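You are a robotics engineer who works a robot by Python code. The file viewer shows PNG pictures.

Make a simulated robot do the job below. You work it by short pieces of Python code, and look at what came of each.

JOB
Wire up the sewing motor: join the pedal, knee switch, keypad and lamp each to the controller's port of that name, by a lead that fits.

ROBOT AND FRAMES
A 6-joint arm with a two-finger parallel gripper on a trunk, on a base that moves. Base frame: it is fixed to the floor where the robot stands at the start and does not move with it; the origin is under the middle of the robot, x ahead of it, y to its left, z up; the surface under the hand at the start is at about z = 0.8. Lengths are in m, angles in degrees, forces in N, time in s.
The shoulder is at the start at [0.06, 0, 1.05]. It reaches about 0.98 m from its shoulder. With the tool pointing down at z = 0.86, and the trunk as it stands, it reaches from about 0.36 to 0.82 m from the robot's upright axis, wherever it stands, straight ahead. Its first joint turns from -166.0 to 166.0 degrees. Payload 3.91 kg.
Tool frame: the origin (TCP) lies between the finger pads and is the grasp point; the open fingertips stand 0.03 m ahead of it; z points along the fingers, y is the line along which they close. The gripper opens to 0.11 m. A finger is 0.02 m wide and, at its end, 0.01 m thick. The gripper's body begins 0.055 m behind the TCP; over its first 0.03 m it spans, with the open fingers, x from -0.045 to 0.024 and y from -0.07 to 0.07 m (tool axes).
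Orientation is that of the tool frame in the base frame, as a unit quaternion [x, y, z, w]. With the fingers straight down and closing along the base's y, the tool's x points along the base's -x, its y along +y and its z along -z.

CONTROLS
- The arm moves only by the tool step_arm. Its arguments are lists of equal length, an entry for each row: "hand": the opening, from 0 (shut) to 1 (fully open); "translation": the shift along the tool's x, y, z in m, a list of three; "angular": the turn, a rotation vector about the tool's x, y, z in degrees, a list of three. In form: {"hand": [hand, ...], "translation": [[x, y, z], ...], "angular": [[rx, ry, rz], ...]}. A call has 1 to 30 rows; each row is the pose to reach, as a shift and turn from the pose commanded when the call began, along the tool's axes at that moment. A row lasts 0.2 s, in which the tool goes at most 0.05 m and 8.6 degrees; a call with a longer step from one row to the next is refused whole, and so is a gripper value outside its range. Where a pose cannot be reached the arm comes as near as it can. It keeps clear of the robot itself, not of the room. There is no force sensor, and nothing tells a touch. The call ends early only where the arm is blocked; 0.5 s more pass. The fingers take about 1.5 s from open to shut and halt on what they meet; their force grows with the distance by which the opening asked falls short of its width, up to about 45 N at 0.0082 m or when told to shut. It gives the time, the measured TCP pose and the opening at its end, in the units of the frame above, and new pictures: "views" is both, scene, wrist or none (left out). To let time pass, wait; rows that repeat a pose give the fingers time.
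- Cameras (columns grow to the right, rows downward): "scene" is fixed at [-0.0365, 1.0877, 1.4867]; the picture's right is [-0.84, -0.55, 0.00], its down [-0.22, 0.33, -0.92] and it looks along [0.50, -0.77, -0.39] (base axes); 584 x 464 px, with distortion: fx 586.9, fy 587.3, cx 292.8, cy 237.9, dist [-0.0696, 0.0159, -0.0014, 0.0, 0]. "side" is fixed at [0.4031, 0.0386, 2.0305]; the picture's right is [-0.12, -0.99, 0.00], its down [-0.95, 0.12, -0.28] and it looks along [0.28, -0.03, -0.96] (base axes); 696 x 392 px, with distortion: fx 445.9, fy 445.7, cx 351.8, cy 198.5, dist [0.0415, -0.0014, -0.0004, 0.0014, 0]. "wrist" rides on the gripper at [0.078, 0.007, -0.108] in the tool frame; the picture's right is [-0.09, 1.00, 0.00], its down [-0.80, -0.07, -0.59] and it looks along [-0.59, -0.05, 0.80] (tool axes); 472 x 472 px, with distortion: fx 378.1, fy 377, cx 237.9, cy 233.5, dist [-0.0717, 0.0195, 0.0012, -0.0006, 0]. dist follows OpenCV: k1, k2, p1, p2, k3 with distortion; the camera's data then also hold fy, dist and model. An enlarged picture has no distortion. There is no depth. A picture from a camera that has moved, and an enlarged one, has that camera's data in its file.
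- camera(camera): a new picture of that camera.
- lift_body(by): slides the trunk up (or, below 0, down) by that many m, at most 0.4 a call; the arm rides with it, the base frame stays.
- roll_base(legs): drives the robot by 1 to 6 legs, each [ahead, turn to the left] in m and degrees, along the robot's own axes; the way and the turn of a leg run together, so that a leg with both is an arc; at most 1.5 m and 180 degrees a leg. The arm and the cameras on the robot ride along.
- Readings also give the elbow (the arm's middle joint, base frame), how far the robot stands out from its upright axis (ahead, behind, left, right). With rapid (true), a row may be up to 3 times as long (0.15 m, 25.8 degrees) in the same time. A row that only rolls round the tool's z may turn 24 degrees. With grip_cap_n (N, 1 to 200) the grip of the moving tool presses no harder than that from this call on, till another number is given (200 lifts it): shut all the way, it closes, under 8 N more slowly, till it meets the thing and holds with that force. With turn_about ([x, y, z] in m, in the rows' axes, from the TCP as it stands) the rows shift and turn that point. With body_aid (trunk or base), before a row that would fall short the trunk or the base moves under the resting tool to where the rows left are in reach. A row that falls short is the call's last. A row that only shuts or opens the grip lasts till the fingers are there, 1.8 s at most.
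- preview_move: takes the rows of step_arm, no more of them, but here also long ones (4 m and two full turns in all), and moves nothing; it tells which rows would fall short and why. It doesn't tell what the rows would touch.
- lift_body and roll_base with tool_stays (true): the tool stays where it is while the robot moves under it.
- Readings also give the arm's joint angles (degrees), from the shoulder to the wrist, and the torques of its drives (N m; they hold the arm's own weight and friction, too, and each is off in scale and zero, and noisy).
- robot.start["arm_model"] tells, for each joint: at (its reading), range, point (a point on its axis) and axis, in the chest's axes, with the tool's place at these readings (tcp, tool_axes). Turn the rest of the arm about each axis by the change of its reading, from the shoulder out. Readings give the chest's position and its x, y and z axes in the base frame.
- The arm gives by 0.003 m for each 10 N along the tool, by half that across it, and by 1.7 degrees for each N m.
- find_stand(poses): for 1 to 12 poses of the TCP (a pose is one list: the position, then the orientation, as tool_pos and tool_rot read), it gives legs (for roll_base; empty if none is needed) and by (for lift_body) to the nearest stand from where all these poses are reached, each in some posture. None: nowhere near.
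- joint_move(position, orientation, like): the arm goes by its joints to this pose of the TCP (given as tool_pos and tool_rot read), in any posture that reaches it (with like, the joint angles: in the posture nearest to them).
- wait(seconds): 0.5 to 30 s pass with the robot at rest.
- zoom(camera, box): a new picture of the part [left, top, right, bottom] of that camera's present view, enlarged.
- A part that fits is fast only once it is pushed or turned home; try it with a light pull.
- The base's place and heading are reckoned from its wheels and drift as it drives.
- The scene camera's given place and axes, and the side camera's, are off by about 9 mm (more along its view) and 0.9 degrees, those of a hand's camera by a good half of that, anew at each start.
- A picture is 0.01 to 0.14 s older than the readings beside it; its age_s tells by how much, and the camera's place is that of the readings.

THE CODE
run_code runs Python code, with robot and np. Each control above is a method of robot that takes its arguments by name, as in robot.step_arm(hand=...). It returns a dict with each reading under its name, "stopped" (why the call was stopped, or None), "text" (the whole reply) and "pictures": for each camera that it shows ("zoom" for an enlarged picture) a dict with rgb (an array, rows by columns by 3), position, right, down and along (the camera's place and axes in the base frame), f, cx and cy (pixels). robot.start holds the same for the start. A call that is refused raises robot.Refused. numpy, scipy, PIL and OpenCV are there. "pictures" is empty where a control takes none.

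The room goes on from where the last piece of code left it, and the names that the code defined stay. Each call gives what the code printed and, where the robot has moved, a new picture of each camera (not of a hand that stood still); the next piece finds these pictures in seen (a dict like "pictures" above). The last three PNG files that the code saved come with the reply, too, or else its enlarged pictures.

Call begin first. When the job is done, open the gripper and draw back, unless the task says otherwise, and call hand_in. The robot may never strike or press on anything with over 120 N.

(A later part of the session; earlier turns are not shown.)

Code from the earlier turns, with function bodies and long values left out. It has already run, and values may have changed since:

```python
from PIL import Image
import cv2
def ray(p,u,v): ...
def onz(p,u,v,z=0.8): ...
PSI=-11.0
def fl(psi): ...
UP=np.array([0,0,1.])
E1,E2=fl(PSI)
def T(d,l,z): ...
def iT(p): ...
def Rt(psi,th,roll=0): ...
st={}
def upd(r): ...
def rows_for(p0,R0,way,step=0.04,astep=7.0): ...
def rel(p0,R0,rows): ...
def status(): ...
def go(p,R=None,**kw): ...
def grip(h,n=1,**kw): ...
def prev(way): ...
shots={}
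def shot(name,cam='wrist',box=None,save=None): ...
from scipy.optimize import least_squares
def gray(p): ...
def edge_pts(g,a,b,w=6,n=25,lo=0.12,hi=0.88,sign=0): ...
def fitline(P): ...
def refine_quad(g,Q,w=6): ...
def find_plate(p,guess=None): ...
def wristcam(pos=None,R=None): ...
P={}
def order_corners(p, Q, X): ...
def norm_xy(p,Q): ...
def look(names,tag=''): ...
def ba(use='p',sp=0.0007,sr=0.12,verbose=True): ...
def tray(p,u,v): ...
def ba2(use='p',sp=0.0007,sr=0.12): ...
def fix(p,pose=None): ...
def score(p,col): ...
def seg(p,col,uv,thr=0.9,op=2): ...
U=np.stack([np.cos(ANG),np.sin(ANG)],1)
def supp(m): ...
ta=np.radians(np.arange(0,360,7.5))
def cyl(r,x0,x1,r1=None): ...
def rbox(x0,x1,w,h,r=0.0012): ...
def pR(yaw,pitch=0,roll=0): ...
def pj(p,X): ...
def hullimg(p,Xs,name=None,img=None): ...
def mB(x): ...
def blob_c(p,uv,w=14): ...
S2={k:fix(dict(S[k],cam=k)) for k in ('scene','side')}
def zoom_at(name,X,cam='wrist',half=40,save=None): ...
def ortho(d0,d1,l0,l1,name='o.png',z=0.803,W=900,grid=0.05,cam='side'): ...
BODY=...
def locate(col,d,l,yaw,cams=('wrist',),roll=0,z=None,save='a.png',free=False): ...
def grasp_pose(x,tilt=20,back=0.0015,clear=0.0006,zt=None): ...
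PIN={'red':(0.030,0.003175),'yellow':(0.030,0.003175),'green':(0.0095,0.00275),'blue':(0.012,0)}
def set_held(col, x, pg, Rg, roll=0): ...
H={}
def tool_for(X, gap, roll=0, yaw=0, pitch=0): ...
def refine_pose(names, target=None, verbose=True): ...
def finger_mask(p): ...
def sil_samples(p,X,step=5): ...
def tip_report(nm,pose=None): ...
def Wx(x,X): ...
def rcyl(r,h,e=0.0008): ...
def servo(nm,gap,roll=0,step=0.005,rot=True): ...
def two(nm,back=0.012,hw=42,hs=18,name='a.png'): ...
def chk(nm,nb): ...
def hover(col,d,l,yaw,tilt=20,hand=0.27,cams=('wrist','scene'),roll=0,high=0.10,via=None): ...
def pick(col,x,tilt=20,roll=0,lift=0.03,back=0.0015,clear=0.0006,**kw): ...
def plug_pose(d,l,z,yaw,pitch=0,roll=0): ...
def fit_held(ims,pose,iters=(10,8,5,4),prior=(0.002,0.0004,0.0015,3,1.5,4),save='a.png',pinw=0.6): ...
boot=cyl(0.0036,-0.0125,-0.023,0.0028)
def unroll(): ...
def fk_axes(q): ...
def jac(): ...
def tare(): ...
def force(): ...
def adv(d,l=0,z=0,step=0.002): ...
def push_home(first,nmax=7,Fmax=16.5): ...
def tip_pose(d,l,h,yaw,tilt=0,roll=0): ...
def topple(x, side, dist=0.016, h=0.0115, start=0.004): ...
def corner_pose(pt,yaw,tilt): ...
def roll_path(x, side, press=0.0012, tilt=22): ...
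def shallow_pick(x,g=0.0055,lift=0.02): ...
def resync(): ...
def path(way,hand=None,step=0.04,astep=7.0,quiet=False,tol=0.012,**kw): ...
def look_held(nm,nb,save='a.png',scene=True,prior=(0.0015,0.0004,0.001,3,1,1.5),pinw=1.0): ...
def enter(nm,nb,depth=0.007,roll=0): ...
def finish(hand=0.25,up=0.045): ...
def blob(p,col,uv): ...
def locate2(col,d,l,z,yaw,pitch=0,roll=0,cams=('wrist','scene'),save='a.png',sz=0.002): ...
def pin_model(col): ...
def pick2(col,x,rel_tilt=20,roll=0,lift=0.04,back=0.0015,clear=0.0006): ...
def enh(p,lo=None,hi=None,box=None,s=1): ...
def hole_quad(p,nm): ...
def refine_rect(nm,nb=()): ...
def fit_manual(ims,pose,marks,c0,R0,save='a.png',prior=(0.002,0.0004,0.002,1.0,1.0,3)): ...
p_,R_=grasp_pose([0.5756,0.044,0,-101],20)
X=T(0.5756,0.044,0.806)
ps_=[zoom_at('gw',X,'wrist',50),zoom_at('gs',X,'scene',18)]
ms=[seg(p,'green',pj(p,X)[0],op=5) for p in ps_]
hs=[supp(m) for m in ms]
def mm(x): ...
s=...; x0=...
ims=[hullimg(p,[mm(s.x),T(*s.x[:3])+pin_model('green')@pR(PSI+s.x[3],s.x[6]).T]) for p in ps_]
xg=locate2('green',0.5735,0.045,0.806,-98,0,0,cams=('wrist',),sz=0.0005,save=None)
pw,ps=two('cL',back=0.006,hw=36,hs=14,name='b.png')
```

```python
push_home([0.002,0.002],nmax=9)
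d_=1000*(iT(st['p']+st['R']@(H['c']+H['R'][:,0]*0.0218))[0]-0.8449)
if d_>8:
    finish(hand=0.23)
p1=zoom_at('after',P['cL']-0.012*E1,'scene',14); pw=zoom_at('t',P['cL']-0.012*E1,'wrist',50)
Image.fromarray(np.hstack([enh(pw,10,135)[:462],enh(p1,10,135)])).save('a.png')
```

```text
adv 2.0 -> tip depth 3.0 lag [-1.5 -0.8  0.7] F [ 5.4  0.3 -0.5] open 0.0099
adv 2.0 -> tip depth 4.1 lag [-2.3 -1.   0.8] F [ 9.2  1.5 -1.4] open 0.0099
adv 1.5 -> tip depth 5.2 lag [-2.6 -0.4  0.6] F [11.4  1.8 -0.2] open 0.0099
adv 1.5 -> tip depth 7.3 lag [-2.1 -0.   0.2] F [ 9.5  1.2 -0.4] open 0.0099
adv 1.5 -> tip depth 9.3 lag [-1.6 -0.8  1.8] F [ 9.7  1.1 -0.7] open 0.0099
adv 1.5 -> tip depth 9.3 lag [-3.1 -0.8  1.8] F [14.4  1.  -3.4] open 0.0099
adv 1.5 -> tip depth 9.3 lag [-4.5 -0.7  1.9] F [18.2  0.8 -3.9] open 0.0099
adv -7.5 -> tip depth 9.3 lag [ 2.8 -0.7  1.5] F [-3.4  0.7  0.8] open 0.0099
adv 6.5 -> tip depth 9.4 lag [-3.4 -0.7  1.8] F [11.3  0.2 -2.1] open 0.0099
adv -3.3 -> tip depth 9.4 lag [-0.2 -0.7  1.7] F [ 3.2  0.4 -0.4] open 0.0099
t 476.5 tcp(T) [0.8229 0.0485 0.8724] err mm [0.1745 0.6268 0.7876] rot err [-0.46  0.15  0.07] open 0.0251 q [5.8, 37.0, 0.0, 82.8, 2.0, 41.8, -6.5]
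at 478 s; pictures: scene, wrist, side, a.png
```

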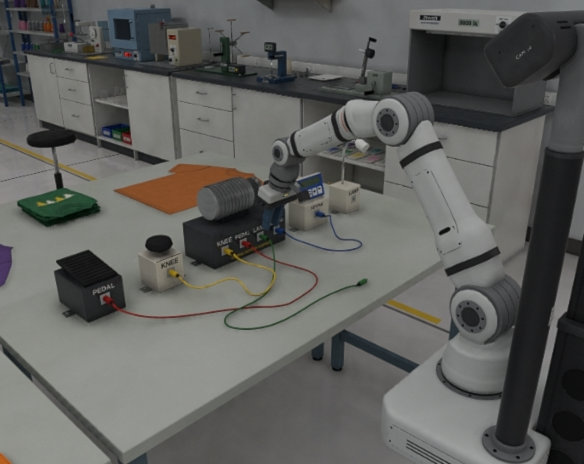

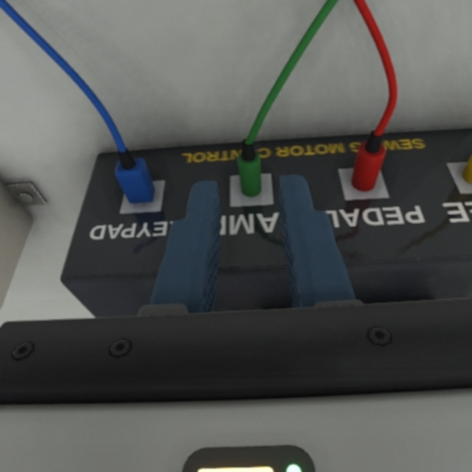

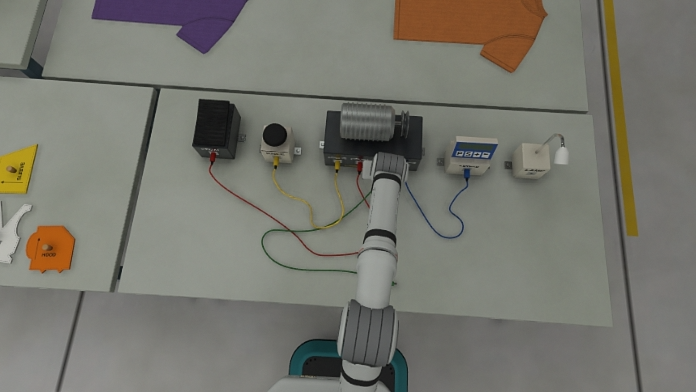

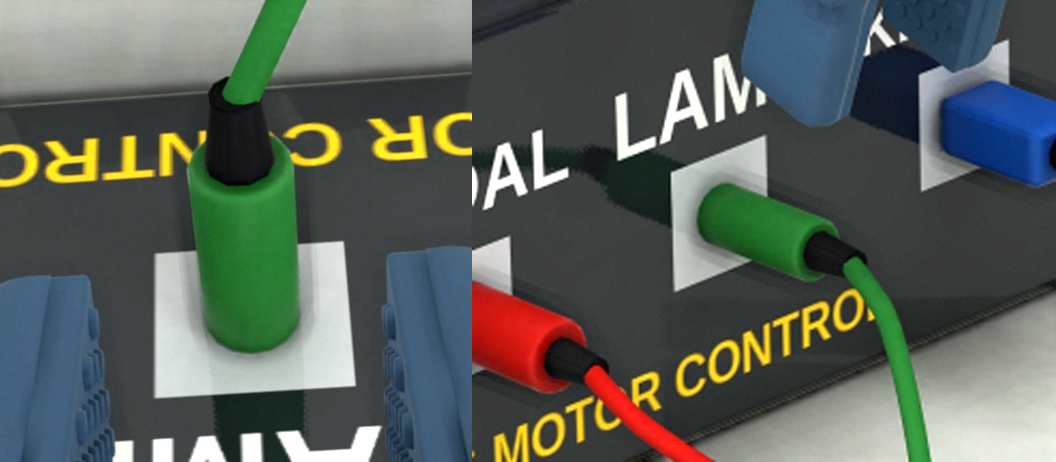

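```python
print(iT(onz(S2['side'],390,282,0.806)))
p_,R_=grasp_pose([0.517,0.01,0,-100],19)
path([(T(0.70,0.04,0.96),Rt(PSI-20,20)),(p_+0.09*UP,R_)],hand=0.25,quiet=True); go(p_+0.03*UP,R_)
pa=zoom_at('la',T(0.84,-0.372,0.98),'scene',40,save='b.png'); pb=zoom_at('lb',T(0.84,-0.372,0.98),'side',45,save='c.png')
xg=locate2('green',0.517,0.01,0.806,-100,0,0,sz=0.0007)
```

```text
[0.5196 0.0083 0.806 ]
t 482.0 tcp(T) [0.52   0.0216 0.8625] err mm [1.0719 0.5275 0.0764] rot err [-0.42  0.16  0.25] open 0.027 q [2.8, 10.1, 0.0, 128.3, -26.4, 47.5, 116.8]
green at [  0.5167   0.0099   0.8052 -88.4476   2.3804   0.4995] res 0.68
at 482 s; pictures: scene, wrist, side, b.png, c.png, a.png
```

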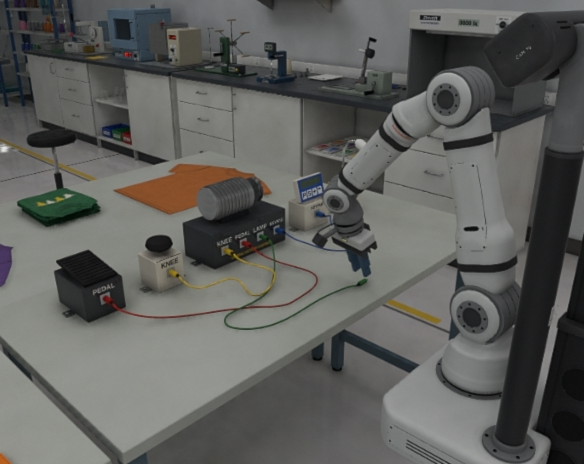

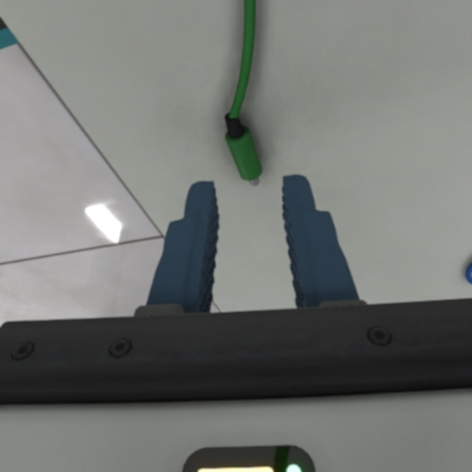

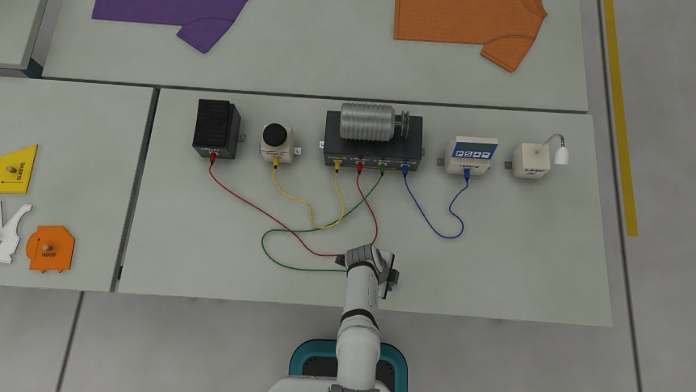

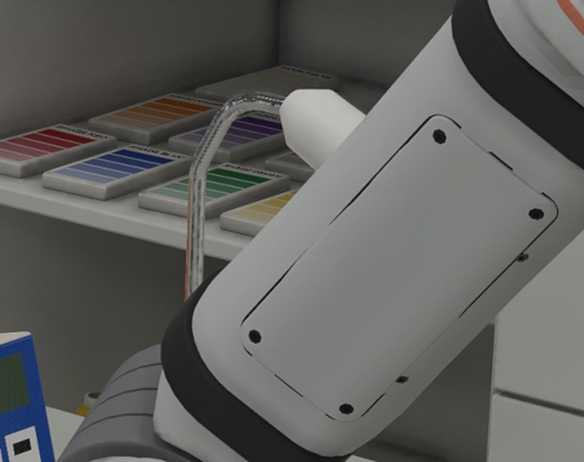

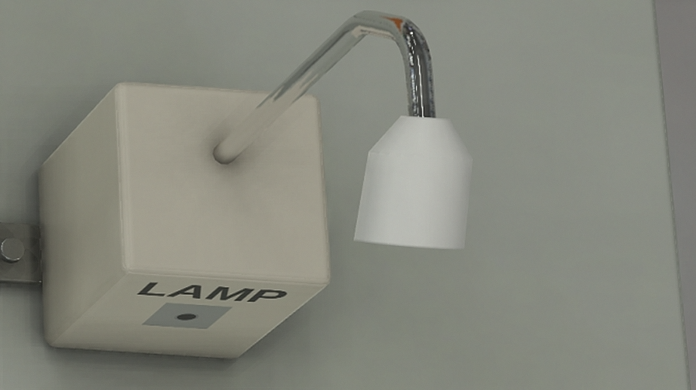

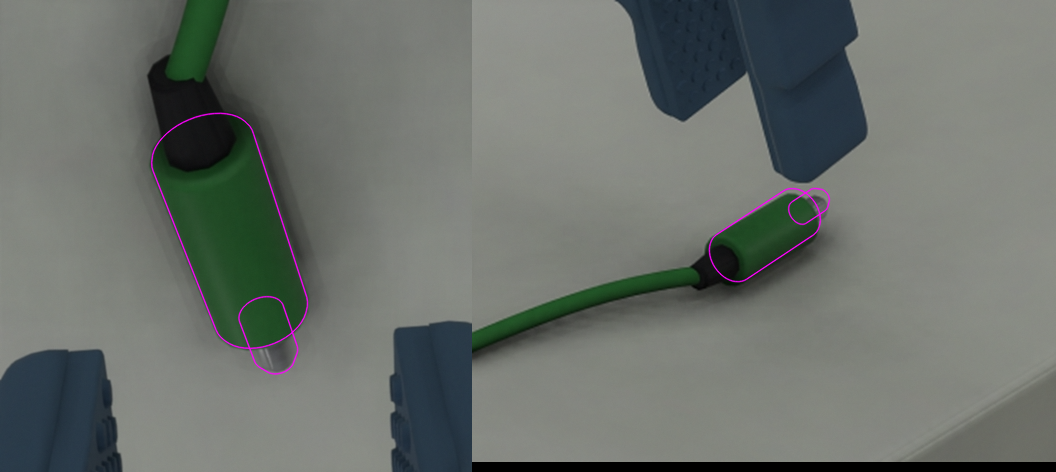

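```python
def onlat(p,u,v,l):
    o,d=ray(p,u,v); return o+d*(l-o@E2)/(d@E2)
mouth=onlat(pb,410,244,-0.3707); neck=onlat(pb,422,118,-0.3707); print('mouth',iT(mouth),'neck',iT(neck))
xg=locate2('green',*xg[:2],0.806,xg[3],0,0,cams=('wrist',),sz=0.0005,save=None)
xg[4]=0; xg[2]=0.8059
pick2('green',xg,rel_tilt=20,back=0.002,clear=0.0003,lift=0.03)
assert st['r']['opening']>0.009
g_=lambda a,b,n=9: np.linspace(a,b,n)
hand_pts=np.array([[x,y,z] for x in g_(-0.026,0.026,5) for y in g_(-0.065,0.065,14) for z in g_(-0.038,-0.10,7)]+[[x,y,z] for x in g_(-0.046,-0.02,4) for y in g_(-0.02,0.02,5) for z in g_(-0.055,-0.115,7)]+[[0.045*np.cos(a),0.045*np.sin(a),z] for a in ta for z in g_(-0.1,-0.26,17)])
seg_=np.array([neck+(mouth-neck)*t for t in g_(0,1)])
for rr in (0,-25,-35,-45):
    p1,R1=tool_for(P['L'],-0.0095,rr); Wp=p1+hand_pts@R1.T
    dl=np.min(np.linalg.norm(Wp[:,None]-seg_[None],axis=2))-0.019
    Wt=np.array([iT(w) for w in Wp])
    print(rr,'shade clearance',round(dl,3),'lowest',Wt[:,2].min().round(3),'deepest below z .89',Wt[Wt[:,2]<0.89,0].max().round(3) if (Wt[:,2]<0.89).any() else None)
path([plug_pose(0.515,-0.08,0.86,-88),plug_pose(0.53,-0.18,0.875,-80)],step=0.012,astep=5)
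zoom_at('t',T(0.64,0.10,0.83),'scene',100,save='a.png');
```

```text
mouth [ 0.807  -0.3707  1.0221] neck [ 0.8442 -0.3707  1.0355]
green at [  0.5168   0.0106   0.8061 -88.5425   1.6379  -1.1719] res 0.4
t 483.8 tcp(T) [0.5179 0.0226 0.8331] err mm [ 1.3937 -0.197   0.9916] rot err [-0.    0.23  0.11] open 0.027 q [2.1, 12.0, 0.0, 132.4, -32.7, 39.4, 113.5]
t 484.6 tcp(T) [0.5179 0.0226 0.833 ] err mm [ 1.3937 -0.197   0.8916] rot err [-0.    0.23  0.11] open 0.0106 q [2.1, 12.0, 0.0, 132.5, -32.8, 39.4, 113.5]
[-0.0026  0.      0.0288]
t 485.6 tcp(T) [0.5171 0.0225 0.8626] err mm [ 0.6084 -0.3496  0.4916] rot err [-0.    0.23  0.11] open 0.0106 q [2.2, 8.3, 0.0, 130.9, -29.7, 43.8, 109.3]
0 shade clearance -0.015 lowest 0.898 deepest below z .89 None
-25 shade clearance 0.014 lowest 0.866 deepest below z .89 0.832
-35 shade clearance 0.021 lowest 0.851 deepest below z .89 0.832
-45 shade clearance 0.041 lowest 0.837 deepest below z .89 0.832
t 489.5 tcp(T) [ 0.5282 -0.1686  0.9006] err mm [ 0.3068 -0.6912 -0.6084] rot err [-0.19 -0.05 -0.22] open 0.0105 q [29.5, 10.7, 0.0, 119.9, -25.0, 39.2, 69.6]
at 489 s; pictures: scene, wrist, side, a.png
```

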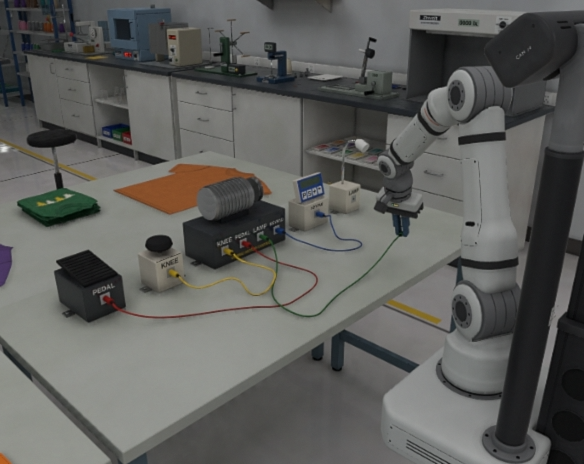

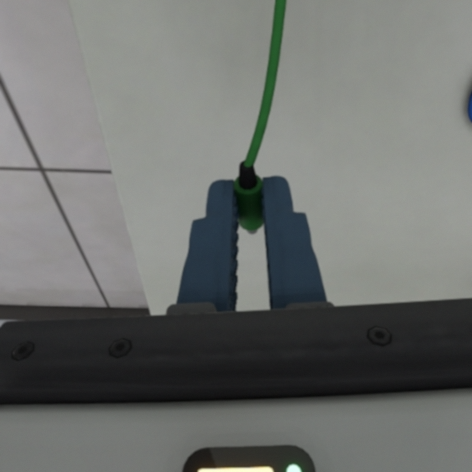

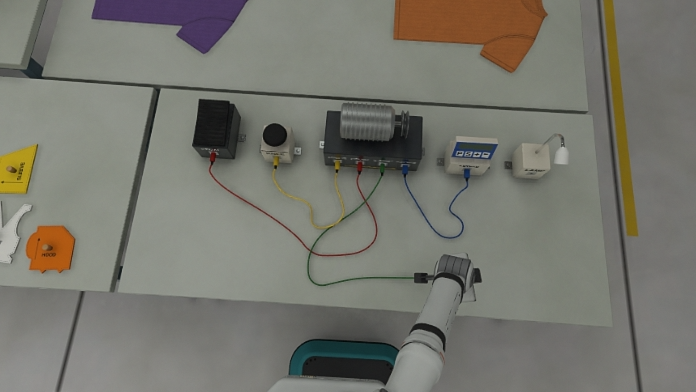

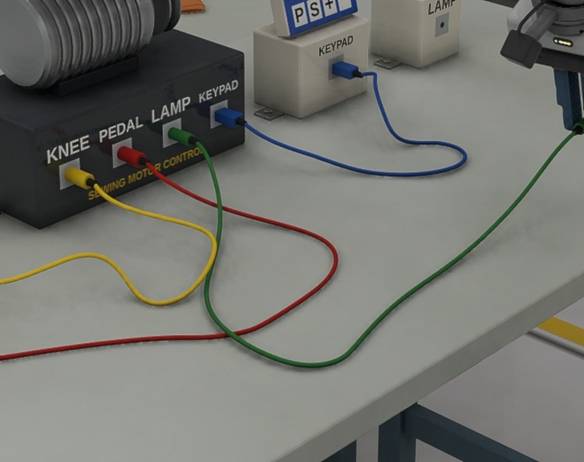

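```python
path([plug_pose(0.56,-0.28,0.875,-60),plug_pose(0.63,-0.36,0.865,-30),plug_pose(0.70,-0.375,0.855,-5)],step=0.012,astep=5)
go(*tool_for(P['L'],0.09),step=0.01)
look_held('L',[],prior=(0.0015,0.0004,0.001,3,1,2))
zoom_at('t',T(0.68,-0.10,0.85),'scene',100,save='b.png')
prev([tool_for(P['L'],0.07,-45),tool_for(P['L'],-0.016,-45)])
```

```text
t 494.7 tcp(T) [ 0.6871 -0.3756  0.8818] err mm [-0.6948 -1.6662  0.5916] rot err [ 0.13 -0.14 -0.08] open 0.0105 q [45.9, 44.4, 0.0, 68.0, 16.2, 53.2, -48.1]
t 496.1 tcp(T) [ 0.7214 -0.3694  0.8729] err mm [0.602  1.2953 1.3668] rot err [-0.02  0.09 -0.08] open 0.0105 q [44.0, 49.1, 0.0, 60.4, 16.1, 56.7, -50.5]
pose from [] true-cmd mm [0.3  0.65 0.68] rot [-0.04  0.09 -0.08] res None
held shift mm [-1.41  0.14  0.79] roll,pitch,yaw [-0.34 -0.31 -0.53] n 29 73 med res pin 0.53 body 0.59 -0.31
tip - port mm (d,l,z) [-91.15   0.52   1.3 ] yaw,pitch,roll [-0.61 -0.4  -0.04]
every row is in reach
at 496 s; pictures: scene, wrist, side, a.png, b.png
```

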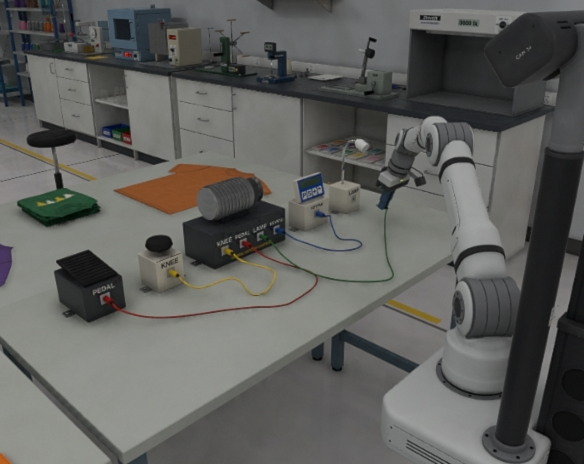

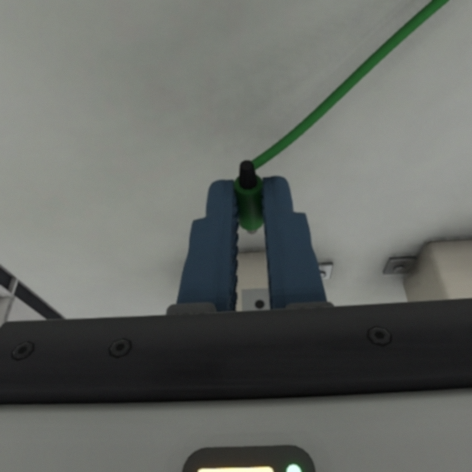

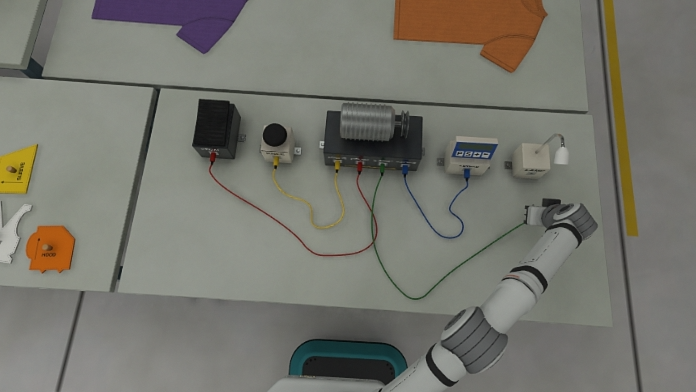

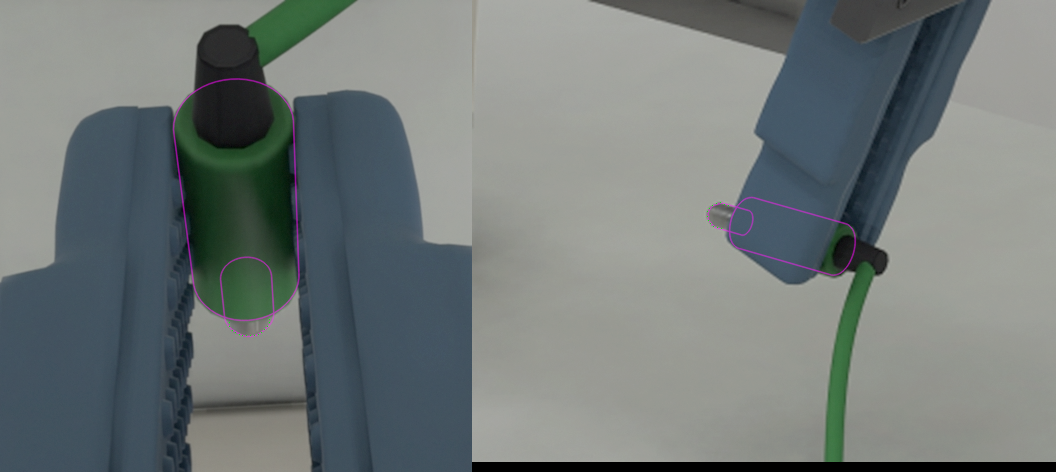

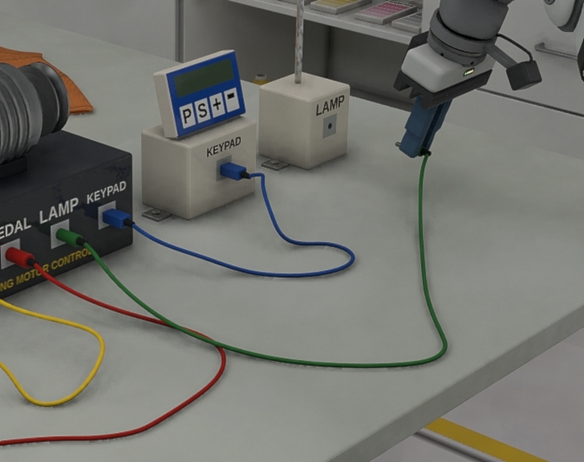

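```python
go(*tool_for(P['L'],0.09,-45),step=0.02,astep=5)
go(*tool_for(P['L'],0.03,-45),step=0.01)
pose=refine_pose(['L'],'L'); tip_report('L')
cen=pose[0]+pose[1]@(H['c']+H['R'][:,0]*0.006)
zoom_at('iw',cen,'wrist',56); zoom_at('is',cen,'scene',20)
c,Rh,xx=fit_held([fix(shots['iw'],pose),fix(shots['is'])],pose,prior=(0.001,0.0003,0.0007,3,1,1),pinw=0.7)
zoom_at('t',T(0.80,-0.32,0.95),'scene',60,save='b.png'); zoom_at('t',T(0.80,-0.32,0.95),'side',70,save='c.png');
```

```text
t 498.5 tcp(T) [ 0.723  -0.3523  0.8645] err mm [0.8941 0.6431 1.0713] rot err [-0.16 -0.08 -0.01] open 0.0105 q [33.2, 39.5, 0.0, 89.8, -74.7, 22.7, 23.1]
t 500.1 tcp(T) [ 0.7833 -0.3532  0.8631] err mm [ 1.1762 -0.2714 -0.3287] rot err [-0.13 -0.17 -0.22] open 0.0105 q [30.4, 46.1, 0.0, 76.9, -62.3, 27.2, 11.3]
pose from ['L'] true-cmd mm [ 0.85 -0.26  0.8 ] rot [-0.1  -0.22 -0.22] res 0.03
tip - port mm (d,l,z) [-29.15  -0.42   0.95] yaw,pitch,roll [ -0.22   0.22 -45.1 ]
held shift mm [-0.1  -0.06 -0.16] roll,pitch,yaw [ 0.1   0.1  -0.14] n 16 104 med res pin 0.49 body 0.8 0.24
at 500 s; pictures: scene, wrist, side, a.png, b.png, c.png
```

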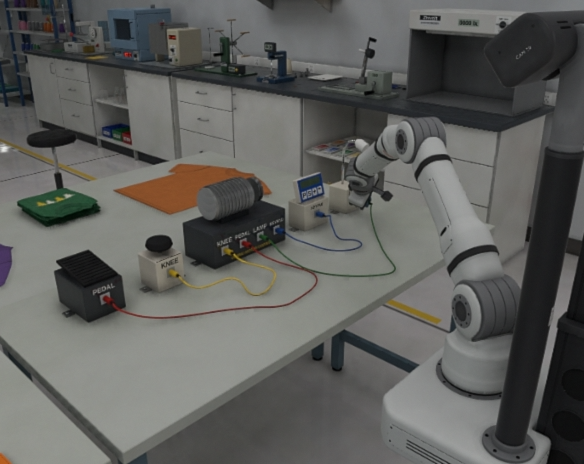

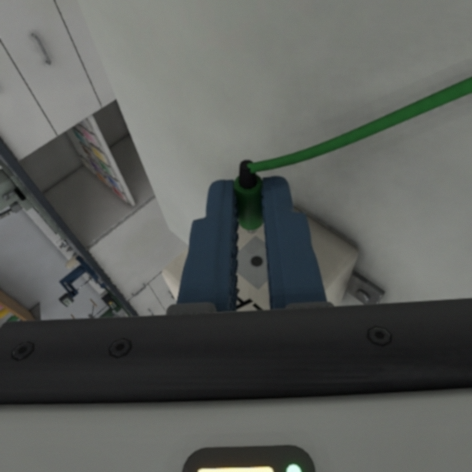

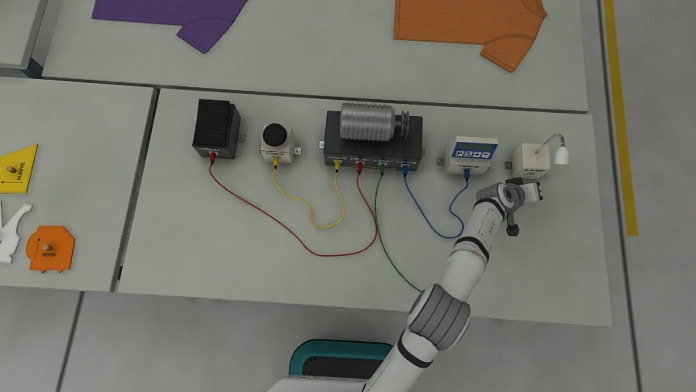

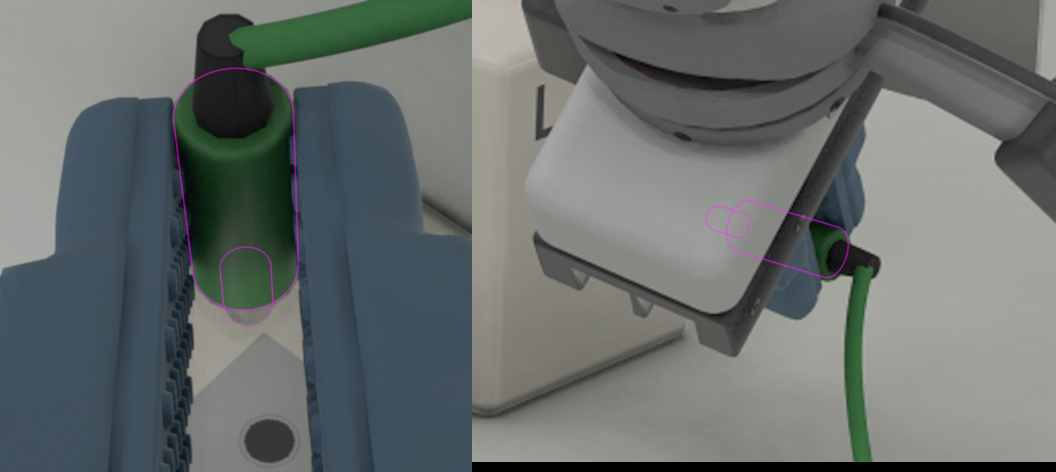

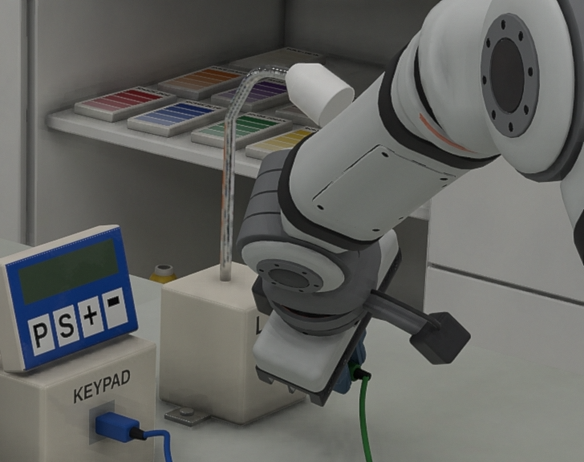

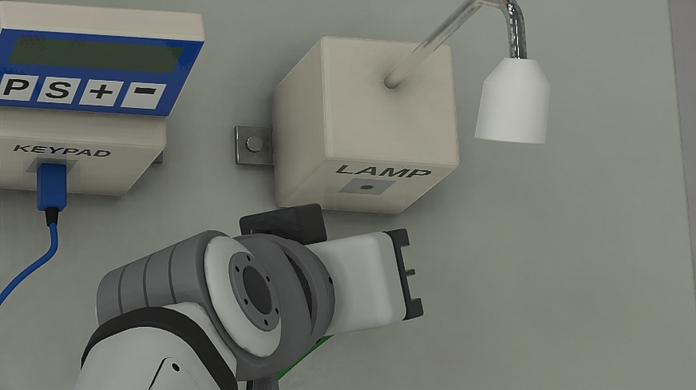

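```python
servo('L',0.015,-45); refine_pose(['L'],'L'); tip_report('L')
servo('L',0.003,-45,rot=False); tare(); pw,ps=two('L',back=0.006,hw=36,hs=14)
Image.fromarray(enh(pw,10,135)).save('a.png')
adv(0.003,step=0.0015); adv(0.003,step=0.0015)
pw,ps=two('L',back=0.006,hw=36,hs=14,name='b.png')
Image.fromarray(enh(pw,10,135)).save('b.png')
```

```text
t 501.1 tcp(T) [ 0.796  -0.3535  0.863 ] err mm [-0.2837 -0.8125  0.3686] rot err [-0.14 -0.24  0.16] open 0.0105 q [29.8, 47.9, 0.0, 73.6, -59.6, 28.0, 8.3]
pose from ['L'] true-cmd mm [ 0.08 -0.58  0.98] rot [-0.09 -0.28  0.15] res 0.02
tip - port mm (d,l,z) [-15.64  -0.1    0.22] yaw,pitch,roll [  0.37   0.07 -44.99]
t 502.2 tcp(T) [ 0.8098 -0.3526  0.8646] err mm [0.951  0.0504 2.1915] rot err [-0.14 -0.24  0.16] open 0.0105 q [29.3, 49.6, 0.0, 70.2, -57.2, 29.3, 5.9]
adv 3.0 -> tip depth 0.6 lag [ 0.6 -0.1 -0. ] F [ 1.9  0.  -1.3] open 0.0105
adv 3.0 -> tip depth 1.9 lag [-1.   0.1 -0.2] F [ 4.3 -0.4 -0.9] open 0.0105
at 504 s; pictures: scene, wrist, side, a.png, b.png
```

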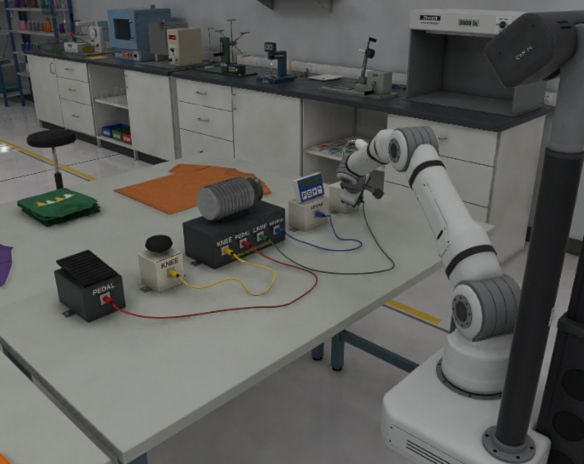

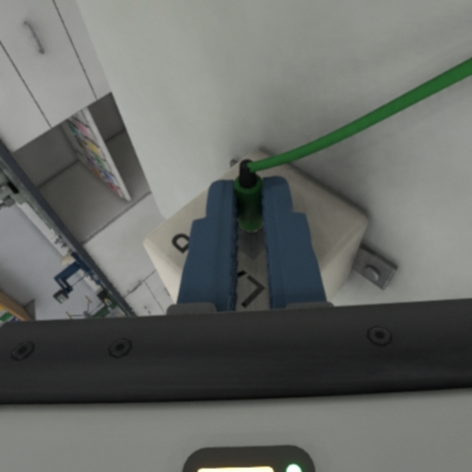

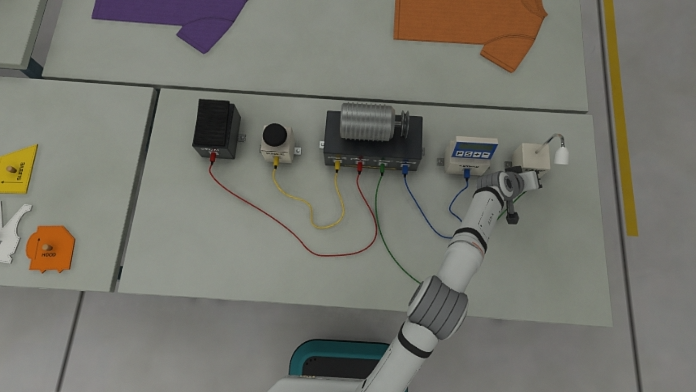

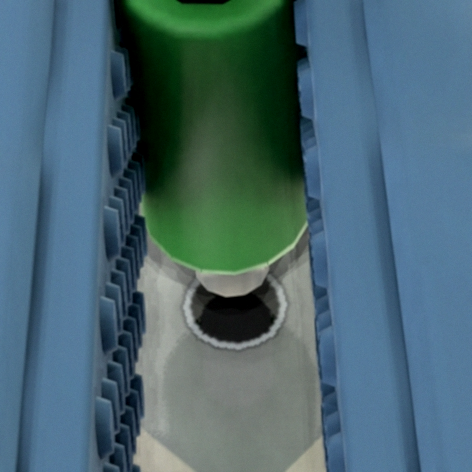

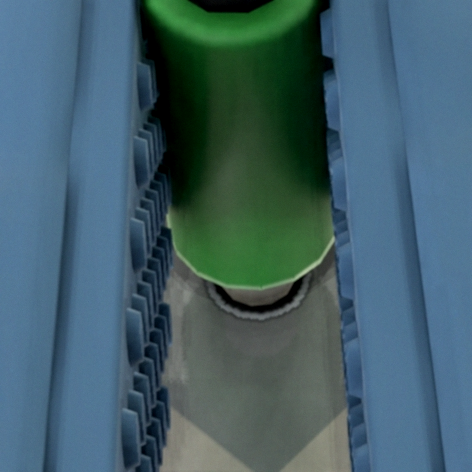

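```python
push_home([0.002,0.002],nmax=9)
d_=1000*(iT(st['p']+st['R']@(H['c']+H['R'][:,0]*0.0218))[0]-0.8449); print(d_)
if d_>8:
    k=0.00034; F=force()[0]
    adv(-(F+4)*k,step=0.003); adv(21*k,step=0.003); adv(-(force()[0]-1.5)*k,step=0.003)
    grip(0.22)
    go(st['cp']-0.02*st['cR'][:,2],step=0.007,quiet=True)
    go(st['cp']-0.02*st['cR'][:,2]-0.02*E1,step=0.012)
pw=zoom_at('t',P['L']-0.012*E1,'wrist',50); Image.fromarray(enh(pw,10,135)).save('a.png')
```

```text
adv 2.0 -> tip depth 4.3 lag [-0.3  0.1 -0.4] F [ 6.2 -1.  -0.6] open 0.0105
adv 2.0 -> tip depth 4.9 lag [-1.6 -0.3  1.1] F [ 9.3 -1.5 -0.8] open 0.0105
adv 1.5 -> tip depth 5.3 lag [-2.7 -0.3  1.1] F [10.4 -1.2 -0.8] open 0.0105
adv 1.5 -> tip depth 6.9 lag [-2.7  0.6  0.8] F [10.7 -2.3 -0.6] open 0.0105
adv 1.5 -> tip depth 9.1 lag [-1.9  1.6  1.5] F [10.5 -1.8 -1.7] open 0.0105
adv 1.5 -> tip depth 9.2 lag [-3.3  1.6  1.6] F [12.2 -1.7 -0.3] open 0.0105
adv 1.5 -> tip depth 9.2 lag [-4.7  1.6  1.7] F [16.2 -2.7 -1.2] open 0.0105
adv 1.5 -> tip depth 9.2 lag [-6.1  1.7  1.7] F [20.1 -3.5 -1.2] open 0.0105
9.212652985253644
adv -8.2 -> tip depth 9.1 lag [1.5 1.3 1.4] F [ 0.  -1.6 -0.3] open 0.0105
adv 7.1 -> tip depth 9.1 lag [-5.3  1.6  1.6] F [14.7 -2.9 -2.6] open 0.0105
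adv -4.5 -> tip depth 9.2 lag [-1.   1.6  1.4] F [ 5.1 -1.8 -2.3] open 0.0105
t 510.3 tcp(T) [ 0.8221 -0.3518  0.8623] err mm [-0.2345  0.8077 -0.1085] rot err [-0.22  0.13 -0.14] open 0.0244 q [28.6, 51.6, 0.0, 66.4, -54.9, 31.4, 3.6]
t 512.4 tcp(T) [ 0.789  -0.3264  0.8893] err mm [ 0.4869 -0.0854  0.1744] rot err [-0.22  0.13 -0.14] open 0.0244 q [28.0, 43.5, 0.0, 77.6, -59.5, 30.1, 9.3]
at 512 s; pictures: scene, wrist, side, a.png
```

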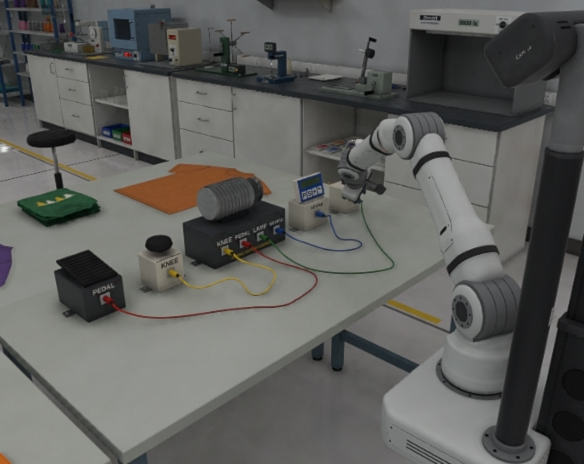

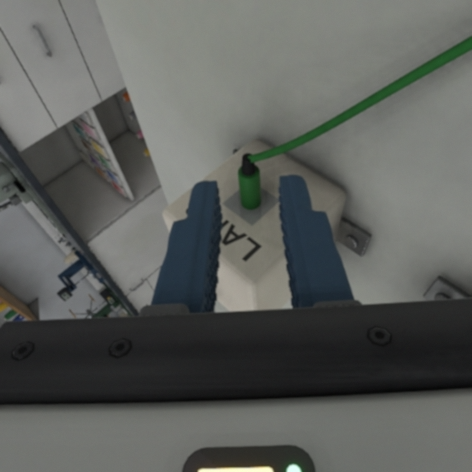

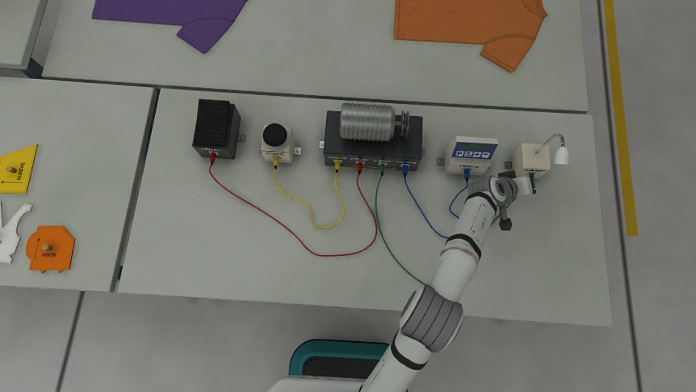

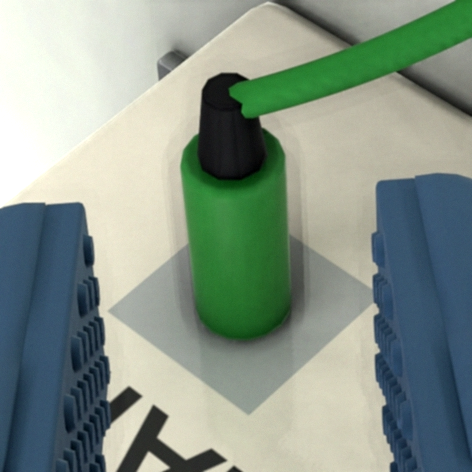

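```python
go(st['cp']+T(-0.09,0.02,0.04),step=0.02,quiet=True)
go(T(0.58,-0.25,1.02),Rt(PSI,15),astep=6,quiet=True)
go(T(0.46,-0.32,1.12),Rt(PSI-10,5),hand=1.0)
upd(robot.wait(seconds=5))
im=[]
for nm in ['P','K','cK','cP','cL','cY','Y','L']:
    p=zoom_at('fin',P[nm]-0.01*E1,'scene',16); im.append(cv2.resize((255*(np.asarray(p['rgb'])/255.)**0.75).astype(np.uint8),(292,231),interpolation=cv2.INTER_AREA))
Image.fromarray(np.vstack([np.hstack(im[:4]),np.hstack(im[4:])])).save('a.png')
im=[]
for nm in ['P','K','cK','cP','cL','cY','Y','L']:
    p=zoom_at('fin',P[nm]-0.012*E1,'side',18); im.append(cv2.resize((255*(np.asarray(p['rgb'])/255.)**0.75).astype(np.uint8)[:,130:566],(292,262),interpolation=cv2.INTER_AREA))
Image.fromarray(np.vstack([np.hstack(im[:4]),np.hstack(im[4:])])).save('b.png')
ortho(0.42,1.0,-0.48,0.66,'c.png',W=1140,grid=0.2)
```

```text
t 517.6 tcp(T) [ 0.4603 -0.318   1.1206] err mm [0.3362 1.9936 0.6   ] rot err [ 0.11 -0.03 -0.11] open 0.11 q [55.7, 14.9, 0.0, 76.6, 3.6, 85.0, -45.0]
at 523 s; pictures: scene, wrist, side, a.png, b.png, c.png
```

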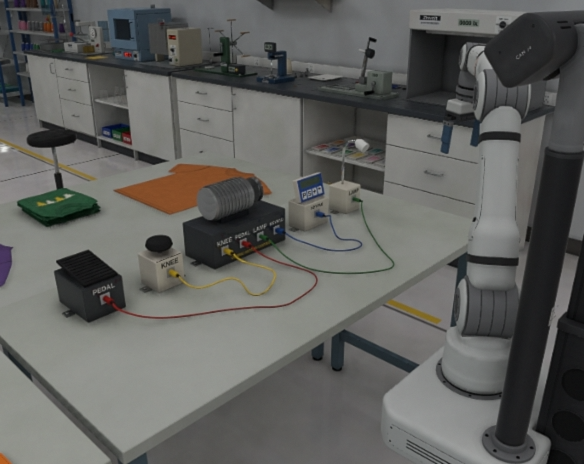

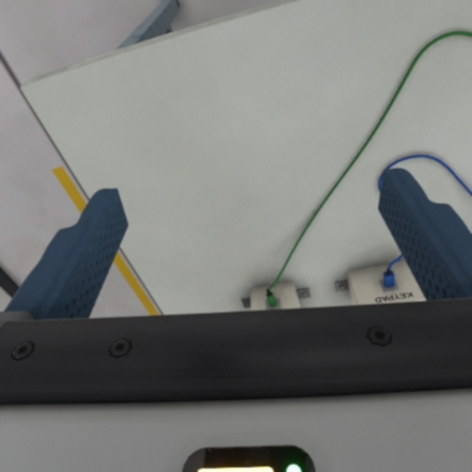

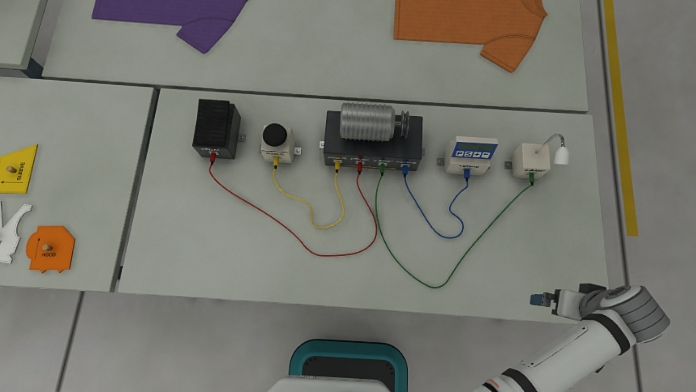

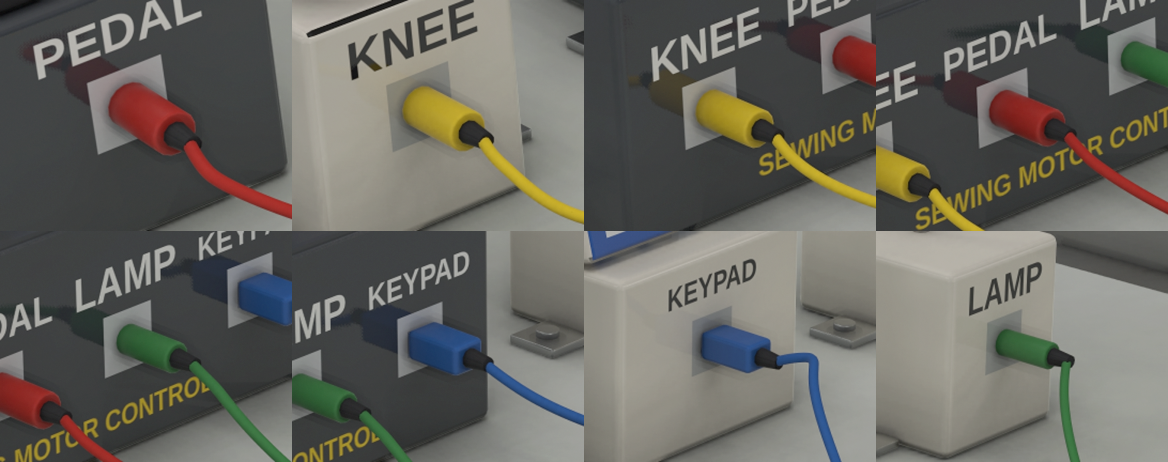

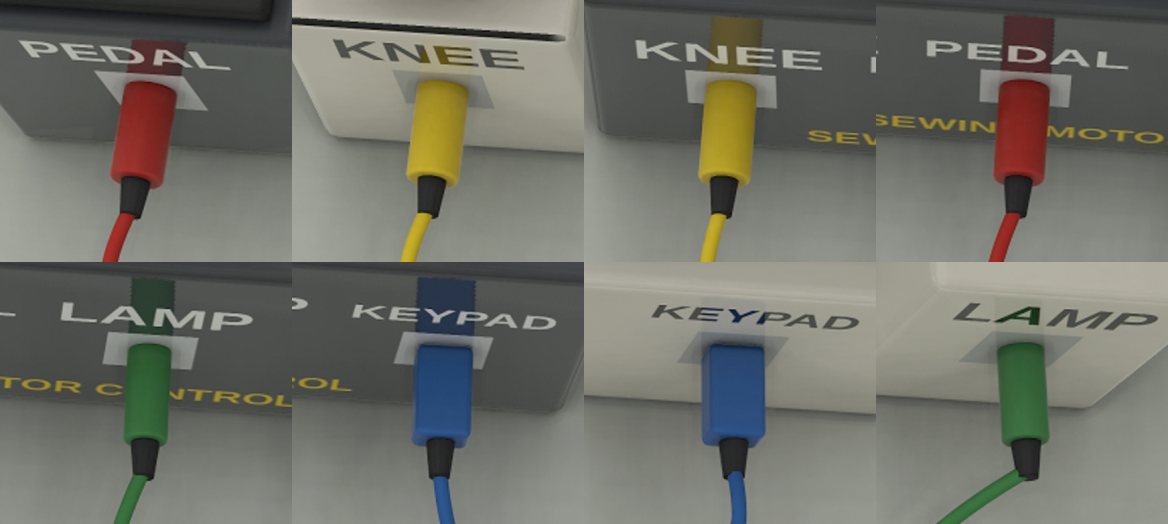

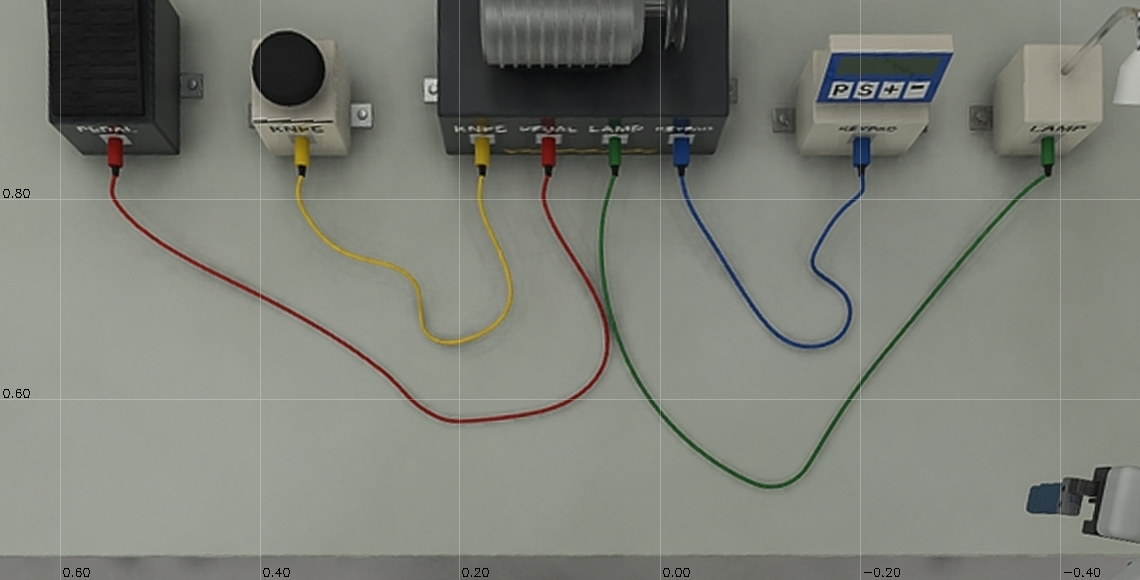

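Request:
hand_in()

```text
Handed in.
```

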